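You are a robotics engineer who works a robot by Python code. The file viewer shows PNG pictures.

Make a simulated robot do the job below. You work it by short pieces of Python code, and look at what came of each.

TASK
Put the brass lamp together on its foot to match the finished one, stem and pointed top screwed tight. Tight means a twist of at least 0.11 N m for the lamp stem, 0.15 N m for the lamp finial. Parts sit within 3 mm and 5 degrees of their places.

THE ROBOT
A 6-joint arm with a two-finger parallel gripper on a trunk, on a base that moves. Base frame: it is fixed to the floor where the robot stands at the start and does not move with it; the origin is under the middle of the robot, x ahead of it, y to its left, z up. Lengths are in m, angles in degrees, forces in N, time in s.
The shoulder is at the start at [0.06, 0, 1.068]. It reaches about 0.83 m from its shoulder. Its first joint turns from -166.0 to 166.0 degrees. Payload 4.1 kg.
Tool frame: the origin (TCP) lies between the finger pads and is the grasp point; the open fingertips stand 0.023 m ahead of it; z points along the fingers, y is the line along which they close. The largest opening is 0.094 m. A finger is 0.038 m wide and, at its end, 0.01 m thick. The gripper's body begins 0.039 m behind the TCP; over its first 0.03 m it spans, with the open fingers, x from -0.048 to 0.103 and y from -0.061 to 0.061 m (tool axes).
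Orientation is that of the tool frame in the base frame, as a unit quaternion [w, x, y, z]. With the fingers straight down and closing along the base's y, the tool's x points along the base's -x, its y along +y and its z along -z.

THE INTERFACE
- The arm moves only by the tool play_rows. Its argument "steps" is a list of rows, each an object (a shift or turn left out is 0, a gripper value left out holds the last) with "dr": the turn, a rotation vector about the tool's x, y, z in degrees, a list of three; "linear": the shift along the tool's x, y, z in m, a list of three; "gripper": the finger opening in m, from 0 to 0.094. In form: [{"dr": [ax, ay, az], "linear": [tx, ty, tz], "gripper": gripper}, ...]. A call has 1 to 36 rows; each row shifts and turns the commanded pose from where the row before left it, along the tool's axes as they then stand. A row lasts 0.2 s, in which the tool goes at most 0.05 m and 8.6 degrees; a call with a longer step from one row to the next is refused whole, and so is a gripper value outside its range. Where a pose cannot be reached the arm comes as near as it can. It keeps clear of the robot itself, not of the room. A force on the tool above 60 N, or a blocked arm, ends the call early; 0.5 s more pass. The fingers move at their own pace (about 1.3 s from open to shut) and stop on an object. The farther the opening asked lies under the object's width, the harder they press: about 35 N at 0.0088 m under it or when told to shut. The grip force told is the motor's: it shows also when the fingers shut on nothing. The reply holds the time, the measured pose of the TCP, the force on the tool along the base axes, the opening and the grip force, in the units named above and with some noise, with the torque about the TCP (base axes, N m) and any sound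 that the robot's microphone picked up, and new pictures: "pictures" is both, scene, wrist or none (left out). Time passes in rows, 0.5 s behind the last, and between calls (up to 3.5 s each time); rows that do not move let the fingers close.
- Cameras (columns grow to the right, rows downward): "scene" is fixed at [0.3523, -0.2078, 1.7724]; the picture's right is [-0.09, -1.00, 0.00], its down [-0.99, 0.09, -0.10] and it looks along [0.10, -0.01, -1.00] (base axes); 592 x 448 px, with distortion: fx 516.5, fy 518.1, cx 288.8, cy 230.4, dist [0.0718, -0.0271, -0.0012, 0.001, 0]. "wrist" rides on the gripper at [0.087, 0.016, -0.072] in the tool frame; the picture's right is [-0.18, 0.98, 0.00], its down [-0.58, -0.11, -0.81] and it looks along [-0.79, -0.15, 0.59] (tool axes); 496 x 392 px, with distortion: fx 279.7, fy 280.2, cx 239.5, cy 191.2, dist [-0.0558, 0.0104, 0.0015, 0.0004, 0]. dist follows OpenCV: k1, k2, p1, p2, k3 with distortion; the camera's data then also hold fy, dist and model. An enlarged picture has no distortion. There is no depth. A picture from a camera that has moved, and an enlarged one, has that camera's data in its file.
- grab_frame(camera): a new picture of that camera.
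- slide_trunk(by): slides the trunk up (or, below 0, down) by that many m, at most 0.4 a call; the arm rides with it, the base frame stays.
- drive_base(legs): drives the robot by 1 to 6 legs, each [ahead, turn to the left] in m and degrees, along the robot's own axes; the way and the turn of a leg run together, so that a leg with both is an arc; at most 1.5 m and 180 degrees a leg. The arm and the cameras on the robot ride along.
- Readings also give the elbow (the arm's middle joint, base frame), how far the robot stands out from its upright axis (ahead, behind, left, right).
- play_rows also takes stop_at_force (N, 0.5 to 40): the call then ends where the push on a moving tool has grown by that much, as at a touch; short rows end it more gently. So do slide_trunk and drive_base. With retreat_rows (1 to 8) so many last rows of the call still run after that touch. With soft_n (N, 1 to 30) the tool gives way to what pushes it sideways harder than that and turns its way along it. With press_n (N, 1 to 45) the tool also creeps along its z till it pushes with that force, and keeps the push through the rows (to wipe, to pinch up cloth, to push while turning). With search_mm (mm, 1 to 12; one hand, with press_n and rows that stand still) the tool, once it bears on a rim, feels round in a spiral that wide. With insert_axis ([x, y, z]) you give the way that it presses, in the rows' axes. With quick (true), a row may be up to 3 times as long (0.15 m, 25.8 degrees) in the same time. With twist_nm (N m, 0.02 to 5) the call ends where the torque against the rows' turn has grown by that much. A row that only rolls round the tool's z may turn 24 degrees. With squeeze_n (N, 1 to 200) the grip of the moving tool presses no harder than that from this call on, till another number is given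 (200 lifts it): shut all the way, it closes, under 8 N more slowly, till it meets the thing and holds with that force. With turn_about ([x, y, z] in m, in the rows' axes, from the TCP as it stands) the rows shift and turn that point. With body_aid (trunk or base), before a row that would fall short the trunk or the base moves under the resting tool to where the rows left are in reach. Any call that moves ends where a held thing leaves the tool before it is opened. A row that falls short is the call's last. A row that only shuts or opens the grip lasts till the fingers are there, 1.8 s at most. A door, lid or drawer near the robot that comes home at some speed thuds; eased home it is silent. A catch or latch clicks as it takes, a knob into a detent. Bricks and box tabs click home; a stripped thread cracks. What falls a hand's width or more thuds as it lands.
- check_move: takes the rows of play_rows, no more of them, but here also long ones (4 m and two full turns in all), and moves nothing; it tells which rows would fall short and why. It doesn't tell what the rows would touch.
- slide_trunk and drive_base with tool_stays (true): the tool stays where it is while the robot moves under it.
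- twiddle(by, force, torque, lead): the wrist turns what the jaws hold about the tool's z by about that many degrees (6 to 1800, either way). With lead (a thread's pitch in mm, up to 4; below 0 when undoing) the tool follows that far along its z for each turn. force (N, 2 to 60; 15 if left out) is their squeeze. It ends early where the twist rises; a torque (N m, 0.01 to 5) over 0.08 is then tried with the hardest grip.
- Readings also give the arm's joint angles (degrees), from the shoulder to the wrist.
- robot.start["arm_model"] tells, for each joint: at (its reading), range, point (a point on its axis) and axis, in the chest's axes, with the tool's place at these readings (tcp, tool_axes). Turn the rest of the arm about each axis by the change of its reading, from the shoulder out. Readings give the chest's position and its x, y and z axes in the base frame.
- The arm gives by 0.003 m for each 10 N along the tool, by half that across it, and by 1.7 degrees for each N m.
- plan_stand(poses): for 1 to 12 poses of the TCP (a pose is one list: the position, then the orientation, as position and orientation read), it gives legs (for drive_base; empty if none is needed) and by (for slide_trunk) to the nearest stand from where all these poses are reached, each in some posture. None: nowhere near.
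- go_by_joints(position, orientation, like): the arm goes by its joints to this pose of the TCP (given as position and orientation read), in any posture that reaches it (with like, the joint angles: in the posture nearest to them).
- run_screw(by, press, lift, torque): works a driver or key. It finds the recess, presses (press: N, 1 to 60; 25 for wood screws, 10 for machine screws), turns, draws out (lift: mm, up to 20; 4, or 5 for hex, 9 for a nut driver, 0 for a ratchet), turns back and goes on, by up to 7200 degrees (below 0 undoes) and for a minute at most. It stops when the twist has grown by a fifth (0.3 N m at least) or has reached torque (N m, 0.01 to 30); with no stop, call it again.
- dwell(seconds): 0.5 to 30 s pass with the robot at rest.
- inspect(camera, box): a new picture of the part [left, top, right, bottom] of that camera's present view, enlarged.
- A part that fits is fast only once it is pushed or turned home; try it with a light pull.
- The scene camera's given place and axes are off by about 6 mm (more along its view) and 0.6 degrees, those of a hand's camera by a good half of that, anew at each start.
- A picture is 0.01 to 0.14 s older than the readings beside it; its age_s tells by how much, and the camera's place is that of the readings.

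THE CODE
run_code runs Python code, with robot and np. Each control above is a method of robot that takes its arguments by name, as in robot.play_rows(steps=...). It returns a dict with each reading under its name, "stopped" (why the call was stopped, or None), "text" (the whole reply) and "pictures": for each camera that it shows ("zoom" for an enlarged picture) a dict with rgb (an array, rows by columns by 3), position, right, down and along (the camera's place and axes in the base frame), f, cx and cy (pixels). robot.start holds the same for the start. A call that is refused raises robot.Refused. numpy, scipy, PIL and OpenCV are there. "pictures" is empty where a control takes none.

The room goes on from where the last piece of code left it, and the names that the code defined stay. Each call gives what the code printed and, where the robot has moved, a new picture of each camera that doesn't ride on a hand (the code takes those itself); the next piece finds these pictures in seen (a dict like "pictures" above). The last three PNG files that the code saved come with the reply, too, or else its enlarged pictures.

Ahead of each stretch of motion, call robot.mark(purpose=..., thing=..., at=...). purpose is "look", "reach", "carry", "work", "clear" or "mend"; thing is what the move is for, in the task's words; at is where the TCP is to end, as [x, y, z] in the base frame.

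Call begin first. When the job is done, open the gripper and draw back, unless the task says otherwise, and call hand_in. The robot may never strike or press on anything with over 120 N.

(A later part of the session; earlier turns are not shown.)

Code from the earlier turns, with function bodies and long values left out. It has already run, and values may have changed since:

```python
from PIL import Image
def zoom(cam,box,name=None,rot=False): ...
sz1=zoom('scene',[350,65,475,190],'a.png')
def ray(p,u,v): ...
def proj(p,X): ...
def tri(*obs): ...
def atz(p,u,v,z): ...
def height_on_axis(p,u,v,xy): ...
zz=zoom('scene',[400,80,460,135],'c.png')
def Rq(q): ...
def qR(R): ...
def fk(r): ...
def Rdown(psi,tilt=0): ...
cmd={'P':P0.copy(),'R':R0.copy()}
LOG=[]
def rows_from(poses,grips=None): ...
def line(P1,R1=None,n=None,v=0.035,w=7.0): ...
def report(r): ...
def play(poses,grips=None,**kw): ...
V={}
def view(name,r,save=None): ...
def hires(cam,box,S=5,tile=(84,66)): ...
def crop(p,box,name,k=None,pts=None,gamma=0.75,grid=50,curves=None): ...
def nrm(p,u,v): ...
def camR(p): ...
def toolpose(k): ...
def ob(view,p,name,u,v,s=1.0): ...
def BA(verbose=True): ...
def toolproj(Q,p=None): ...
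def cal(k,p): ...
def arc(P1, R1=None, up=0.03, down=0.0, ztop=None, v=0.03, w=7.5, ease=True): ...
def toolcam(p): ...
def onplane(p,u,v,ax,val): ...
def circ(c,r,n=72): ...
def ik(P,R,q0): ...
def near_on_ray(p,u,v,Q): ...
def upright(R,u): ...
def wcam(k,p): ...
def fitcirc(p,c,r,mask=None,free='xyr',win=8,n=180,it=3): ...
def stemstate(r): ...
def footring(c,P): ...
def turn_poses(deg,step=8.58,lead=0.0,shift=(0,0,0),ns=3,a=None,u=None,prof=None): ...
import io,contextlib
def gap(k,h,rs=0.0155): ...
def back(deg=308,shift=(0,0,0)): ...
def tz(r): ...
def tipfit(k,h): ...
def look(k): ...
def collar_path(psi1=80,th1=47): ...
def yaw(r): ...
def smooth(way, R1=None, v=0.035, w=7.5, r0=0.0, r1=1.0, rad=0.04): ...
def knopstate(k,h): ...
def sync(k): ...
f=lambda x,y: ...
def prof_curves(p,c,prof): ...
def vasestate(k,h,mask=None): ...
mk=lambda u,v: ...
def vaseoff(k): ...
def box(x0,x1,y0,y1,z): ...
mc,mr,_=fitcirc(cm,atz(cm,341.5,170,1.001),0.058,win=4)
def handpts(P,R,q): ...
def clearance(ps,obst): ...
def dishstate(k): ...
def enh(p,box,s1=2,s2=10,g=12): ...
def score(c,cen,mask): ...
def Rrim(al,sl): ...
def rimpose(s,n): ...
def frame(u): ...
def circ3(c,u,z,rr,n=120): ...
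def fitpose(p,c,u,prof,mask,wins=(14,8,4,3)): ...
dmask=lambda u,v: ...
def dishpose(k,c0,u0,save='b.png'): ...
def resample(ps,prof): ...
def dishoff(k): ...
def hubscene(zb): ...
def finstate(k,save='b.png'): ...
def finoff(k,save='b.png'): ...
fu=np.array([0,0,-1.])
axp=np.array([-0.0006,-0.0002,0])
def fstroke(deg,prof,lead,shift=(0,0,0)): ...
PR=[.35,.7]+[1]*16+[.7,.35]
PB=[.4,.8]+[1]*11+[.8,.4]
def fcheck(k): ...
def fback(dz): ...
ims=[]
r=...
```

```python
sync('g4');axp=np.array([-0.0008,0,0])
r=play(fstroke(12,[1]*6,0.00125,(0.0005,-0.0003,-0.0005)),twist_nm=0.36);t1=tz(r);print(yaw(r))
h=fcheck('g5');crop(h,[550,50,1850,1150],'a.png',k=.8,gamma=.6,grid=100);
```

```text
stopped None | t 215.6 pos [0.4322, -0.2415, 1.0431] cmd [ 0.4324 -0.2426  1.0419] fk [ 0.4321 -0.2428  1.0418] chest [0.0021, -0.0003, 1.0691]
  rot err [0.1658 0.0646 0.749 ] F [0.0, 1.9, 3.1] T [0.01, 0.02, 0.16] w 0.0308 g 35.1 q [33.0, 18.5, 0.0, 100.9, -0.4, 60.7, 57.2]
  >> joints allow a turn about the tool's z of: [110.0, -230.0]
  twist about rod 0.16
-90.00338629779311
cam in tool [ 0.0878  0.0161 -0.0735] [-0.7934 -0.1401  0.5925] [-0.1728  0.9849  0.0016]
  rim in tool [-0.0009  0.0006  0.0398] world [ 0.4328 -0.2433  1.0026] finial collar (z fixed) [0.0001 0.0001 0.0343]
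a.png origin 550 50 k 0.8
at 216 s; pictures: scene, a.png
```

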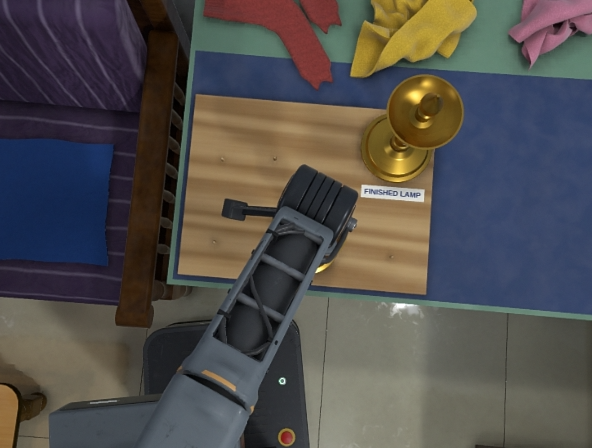

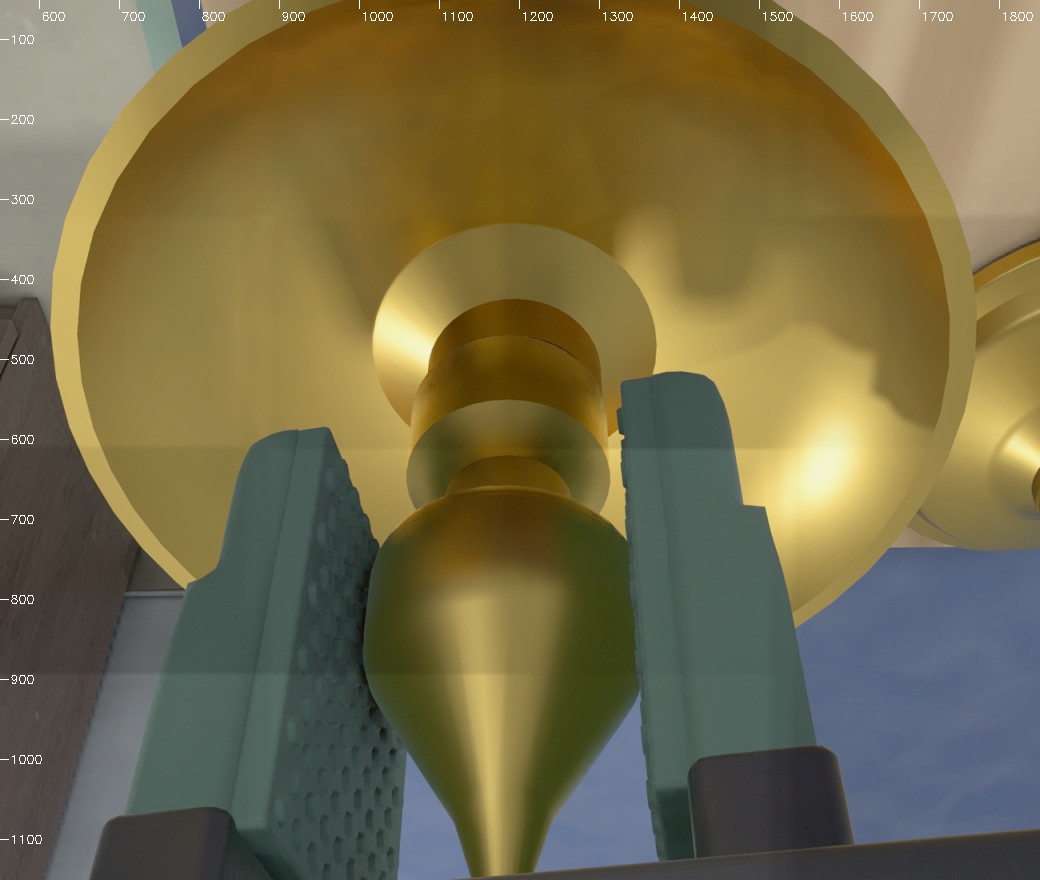

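```python
r=play(fstroke(14,[1]*6,0.00125,(0,0,-0.0004)),twist_nm=0.15);t1=tz(r);print(yaw(r))
r=robot.dwell(seconds=0.5);report(r);tz(r)
h=fcheck('g6')
Image.fromarray(np.hstack([crop(V[k]['hi'],[1030,330,1380,720],None,k=1.6,gamma=.6) for k in('g4','g5','g6')])).save('a.png')
```

```text
stopped stopped in row 5: the torque grew by the amount asked; the commanded pose is now the measured one | t 217.4 pos [0.4321, -0.2439, 1.0428] cmd [ 0.4321 -0.2439  1.0428] fk [ 0.4326 -0.2421  1.0418] chest [0.0022, -0.0004, 1.069]
  rot err [-0.0521  0.0778 -0.2189] F [0.5, 0.1, -0.3] T [-0.03, -0.02, -0.12] w 0.0308 g 35.4 q [32.9, 18.5, 0.0, 100.9, -0.4, 60.7, 66.0]
  >> joints allow a turn about the tool's z of: [100.0, -230.0]
  >> stopped in row 5: the torque grew by the amount asked; the commanded pose is now the measured one
  twist about rod -0.12
-98.70337506371928
stopped None | t 217.9 pos [0.4321, -0.2439, 1.0428] cmd [ 0.4321 -0.2439  1.0428] fk [ 0.4326 -0.2421  1.0418] chest [0.0022, -0.0004, 1.069]
  rot err [-0.0518  0.0782 -0.0574] F [0.4, 1.0, 0.2] T [0.0, 0.0, -0.12] w 0.0308 g 35.0 q [32.9, 18.5, 0.0, 100.9, -0.4, 60.7, 66.0]
  >> mean force: [0.33, 1.1, 0.26]
  twist about rod -0.12
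cam in tool [ 0.0898  0.0158 -0.0732] [-0.793  -0.1486  0.5907] [-0.1841  0.9829 -0.    ]
  rim in tool [-0.0008  0.0006  0.0398] world [ 0.4326 -0.2434  1.0028] finial collar (z fixed) [ 0.0003 -0.0001  0.0343]
at 218 s; pictures: scene, a.png
```

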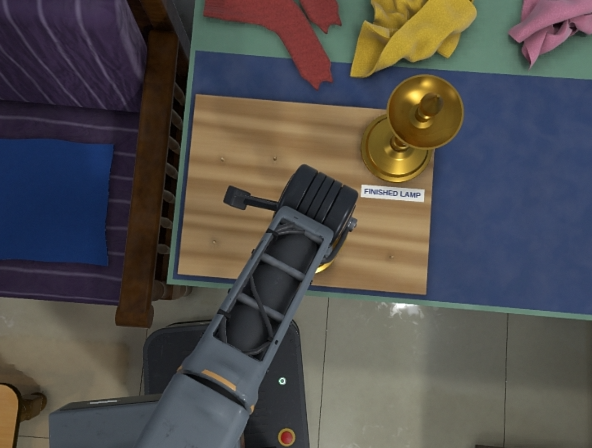

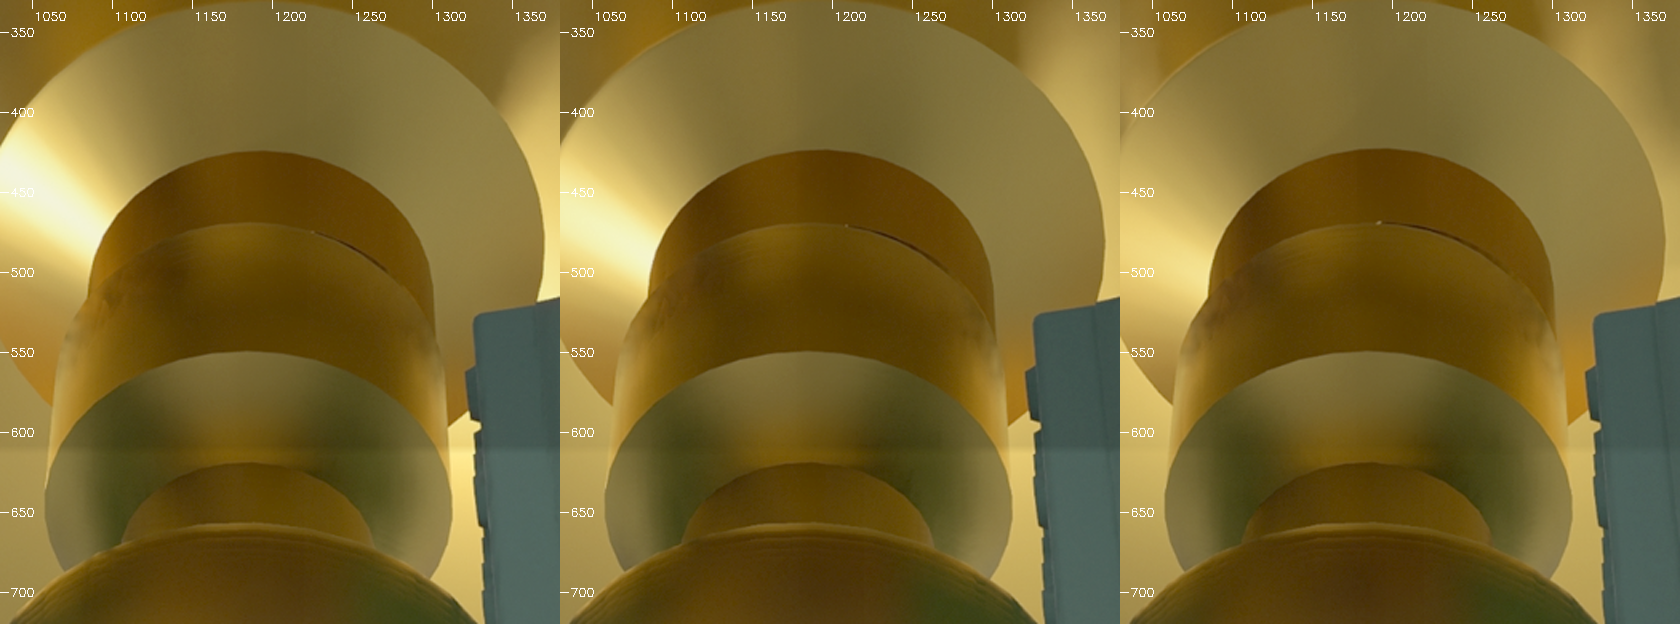

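```python
r=play(fstroke(3,[1]*2,0.00125));t1=tz(r);print(yaw(r))
```

```text
stopped None | t 218.5 pos [0.4321, -0.244, 1.0428] cmd [ 0.4321 -0.2439  1.0428] fk [ 0.4325 -0.2427  1.0423] chest [0.0022, -0.0002, 1.069]
  rot err [ 0.1042 -0.09    0.8298] F [0.6, 2.2, 0.1] T [-0.02, -0.05, 0.31] w 0.0308 g 34.9 q [33.0, 18.5, 0.0, 100.8, -0.3, 60.8, 67.9]
  >> joints allow a turn about the tool's z of: [100.0, -240.0]
  twist about rod 0.31
-100.75262982841888
at 218 s; pictures: scene
```

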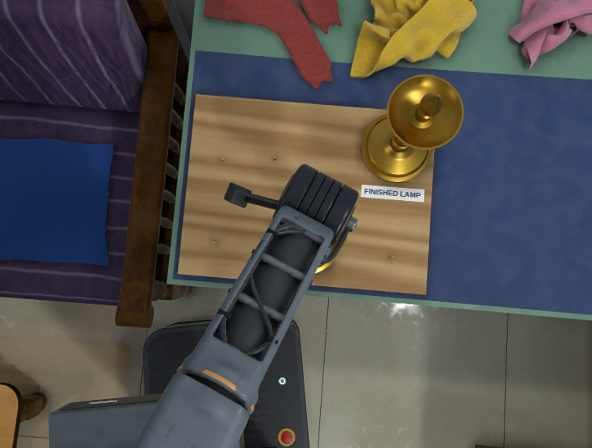

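```python
END=np.array([0.40,-0.115,1.135])
robot.mark(purpose='clear',thing='lamp finial (pointed top)',at=[float(x) for x in END])
ps=[(cmd['P'],cmd['R'])]+smooth([cmd['P']+[0,0,0.092],END],rad=0.035)
r=play(ps,grips=[0.05]+[0.094]*(len(ps)-1))
view('z',r,'a.png');hz=hires('wrist',[180,0,496,270]);c=wcam('z',hz)
crop(hz,[900,0,2480,1350],'b.png',k=.75,grid=100)
zf2=zoom('scene',[250,65,480,290],'c.png')
z1=zoom('scene',[262,180,358,280]);cz=cal('s',z1)
fitcirc(cz,[0.4328,-0.2436,1.002],0.058,free='xyz',win=8)
fitcirc(cz,[0.4328,-0.2436,1.0695],0.002,free='xy',win=5)
fitcirc(cz,[0.4328,-0.2436,0.801],0.06,free='xy',win=5,mask=lambda u,v:v>385)
z2=zoom('scene',[350,65,475,190]);cm=cal('s',z2);fitcirc(cm,mc,0.058,free='xyz',win=5);fitcirc(cal('s',sz1),mc,0.058,free='xyz',win=5);
```

```text
stopped None | t 221.1 pos [0.3981, -0.1148, 1.1337] cmd [ 0.4   -0.115  1.135] fk [ 0.3986 -0.1157  1.1328] chest [0.0022, -0.0004, 1.069]
  rot err [-0.0415  0.087   0.4186] F [-0.9, 0.4, -0.4] T [0.01, -0.02, 0.01] w 0.0934 g 0.1 q [18.7, -1.7, 0.0, 110.0, -0.4, 71.8, 82.8]
  >> joints allow a turn about the tool's z of: [90.0, -250.0]
cam in tool [ 0.087   0.014  -0.0712] [-0.794  -0.1423  0.5911] [-0.1777  0.9841 -0.0018]
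b.png origin 900 0 k 0.75
2.02 times; it has an f, cx and cy of its own 1043.6 144.0 330.3 (450, 592, 3)
4.52 times; it has an f, cx and cy of its own 2334.2 200.3 226.8 (450, 592, 3)
circle [ 0.4331 -0.2441  1.0013] 0.058 med err mm 0.004 179
circle [ 0.4323 -0.244   1.0695] 0.002 med err mm 0.002 179
circle [ 0.4329 -0.2438  0.801 ] 0.06 med err mm 0.006 32
3.64 times; it has an f, cx and cy of its own 1882.4 -150.4 595.4 (450, 592, 3)
circle [ 0.5932 -0.4334  1.0021] 0.058 med err mm 0.002 179
circle [ 0.5931 -0.4334  1.0021] 0.058 med err mm 0.001 179
at 221 s; pictures: scene, a.png, b.png, c.png
```

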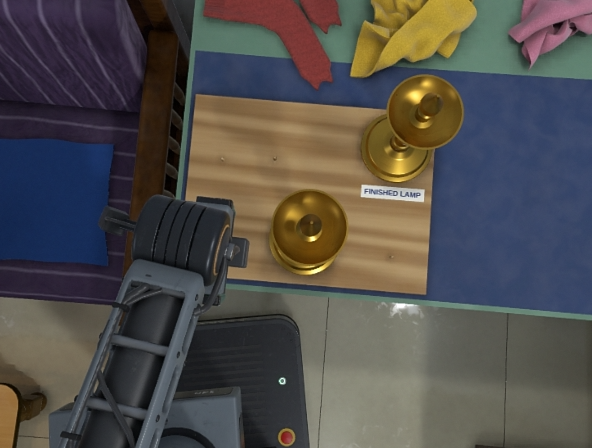

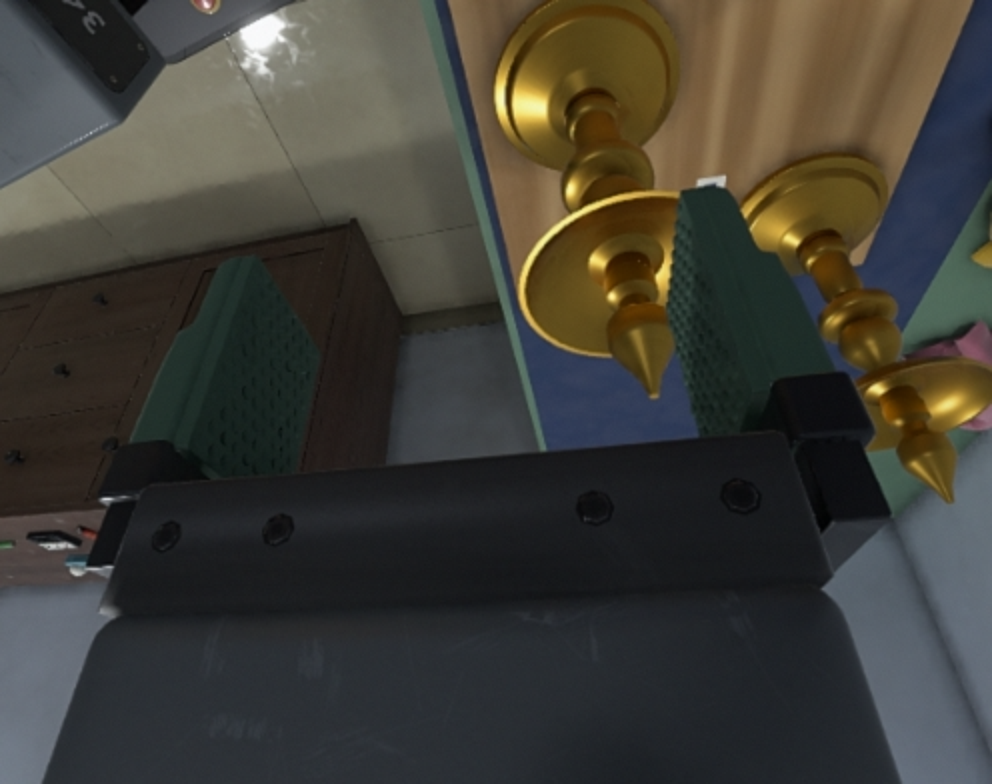

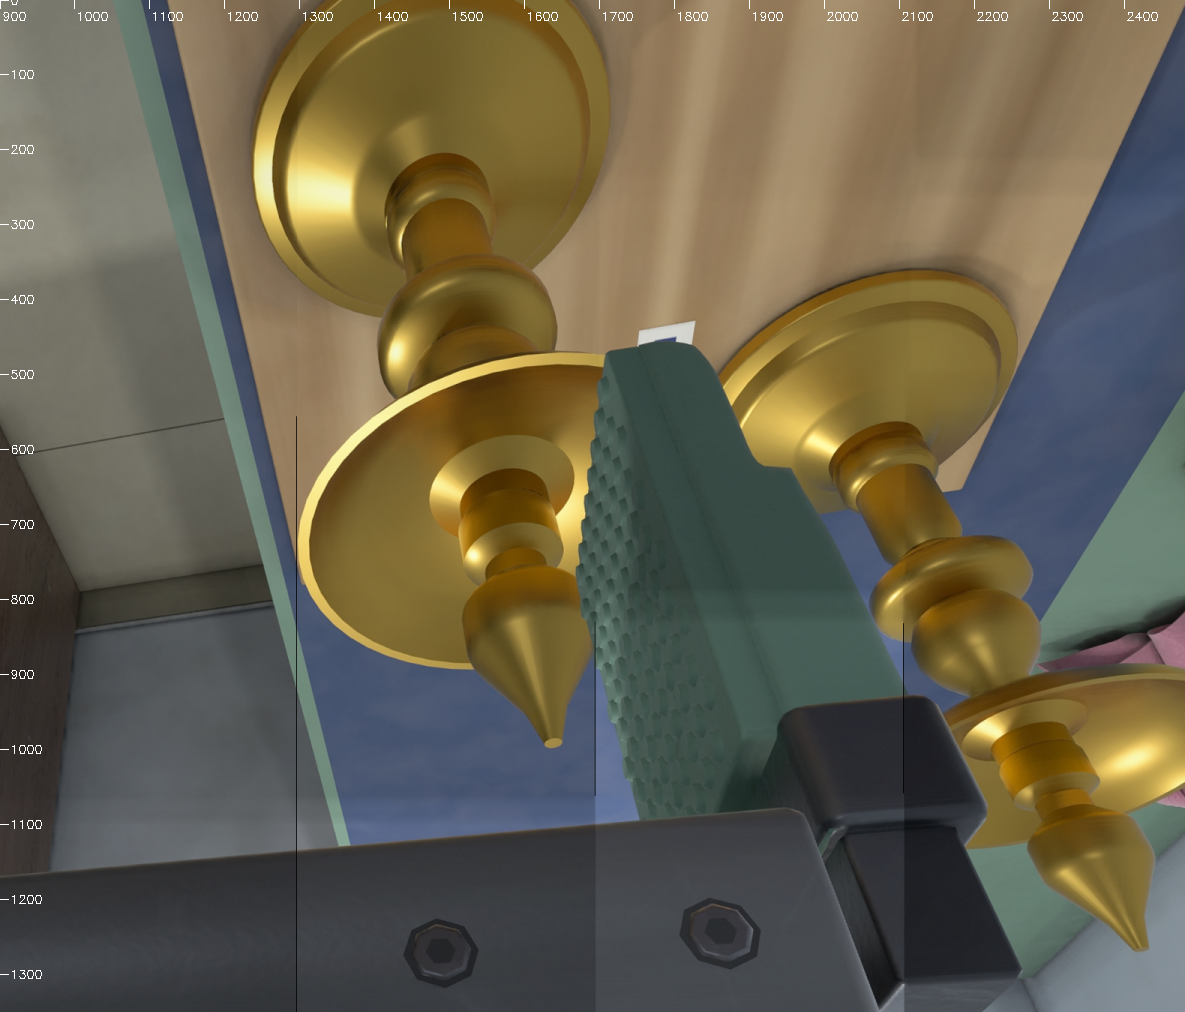

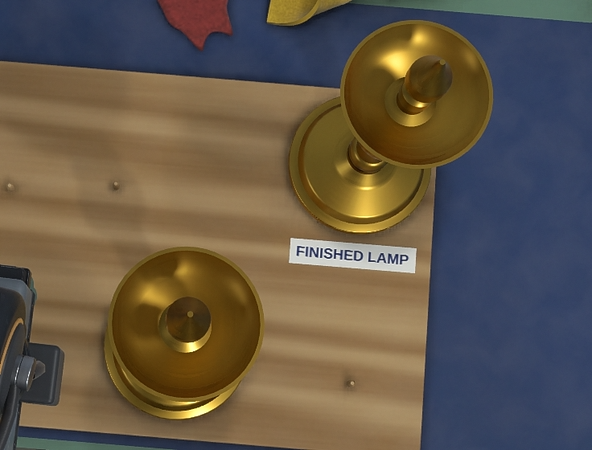

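```python
f=lambda x,y:(900+(x+.5)/.75-.5,(y+.5)/.75-.5)
print('built tip',tri((c,*f(553.5,743)),(cz,*proj(cz,[0.4323,-0.244,1.0695])[0])))
print('model tip',tri((c,*f(1139.5,947.5)),(cal('s',zz),362,130)))
print([l for r in LOG for l in r['text'].split('\n') if any(w in l.lower() for w in('sound','thud','crack','click','heard'))])
```

```text
built tip (array([ 0.4319, -0.2439,  1.07  ]), array([0.0004, 0.0004]))
model tip (array([ 0.5925, -0.4339,  1.0694]), array([0.0005, 0.0005]))
[]
at 221 s; pictures: none, as the robot has not moved
```

Request:
hand_in()

```text
Handed in.
```

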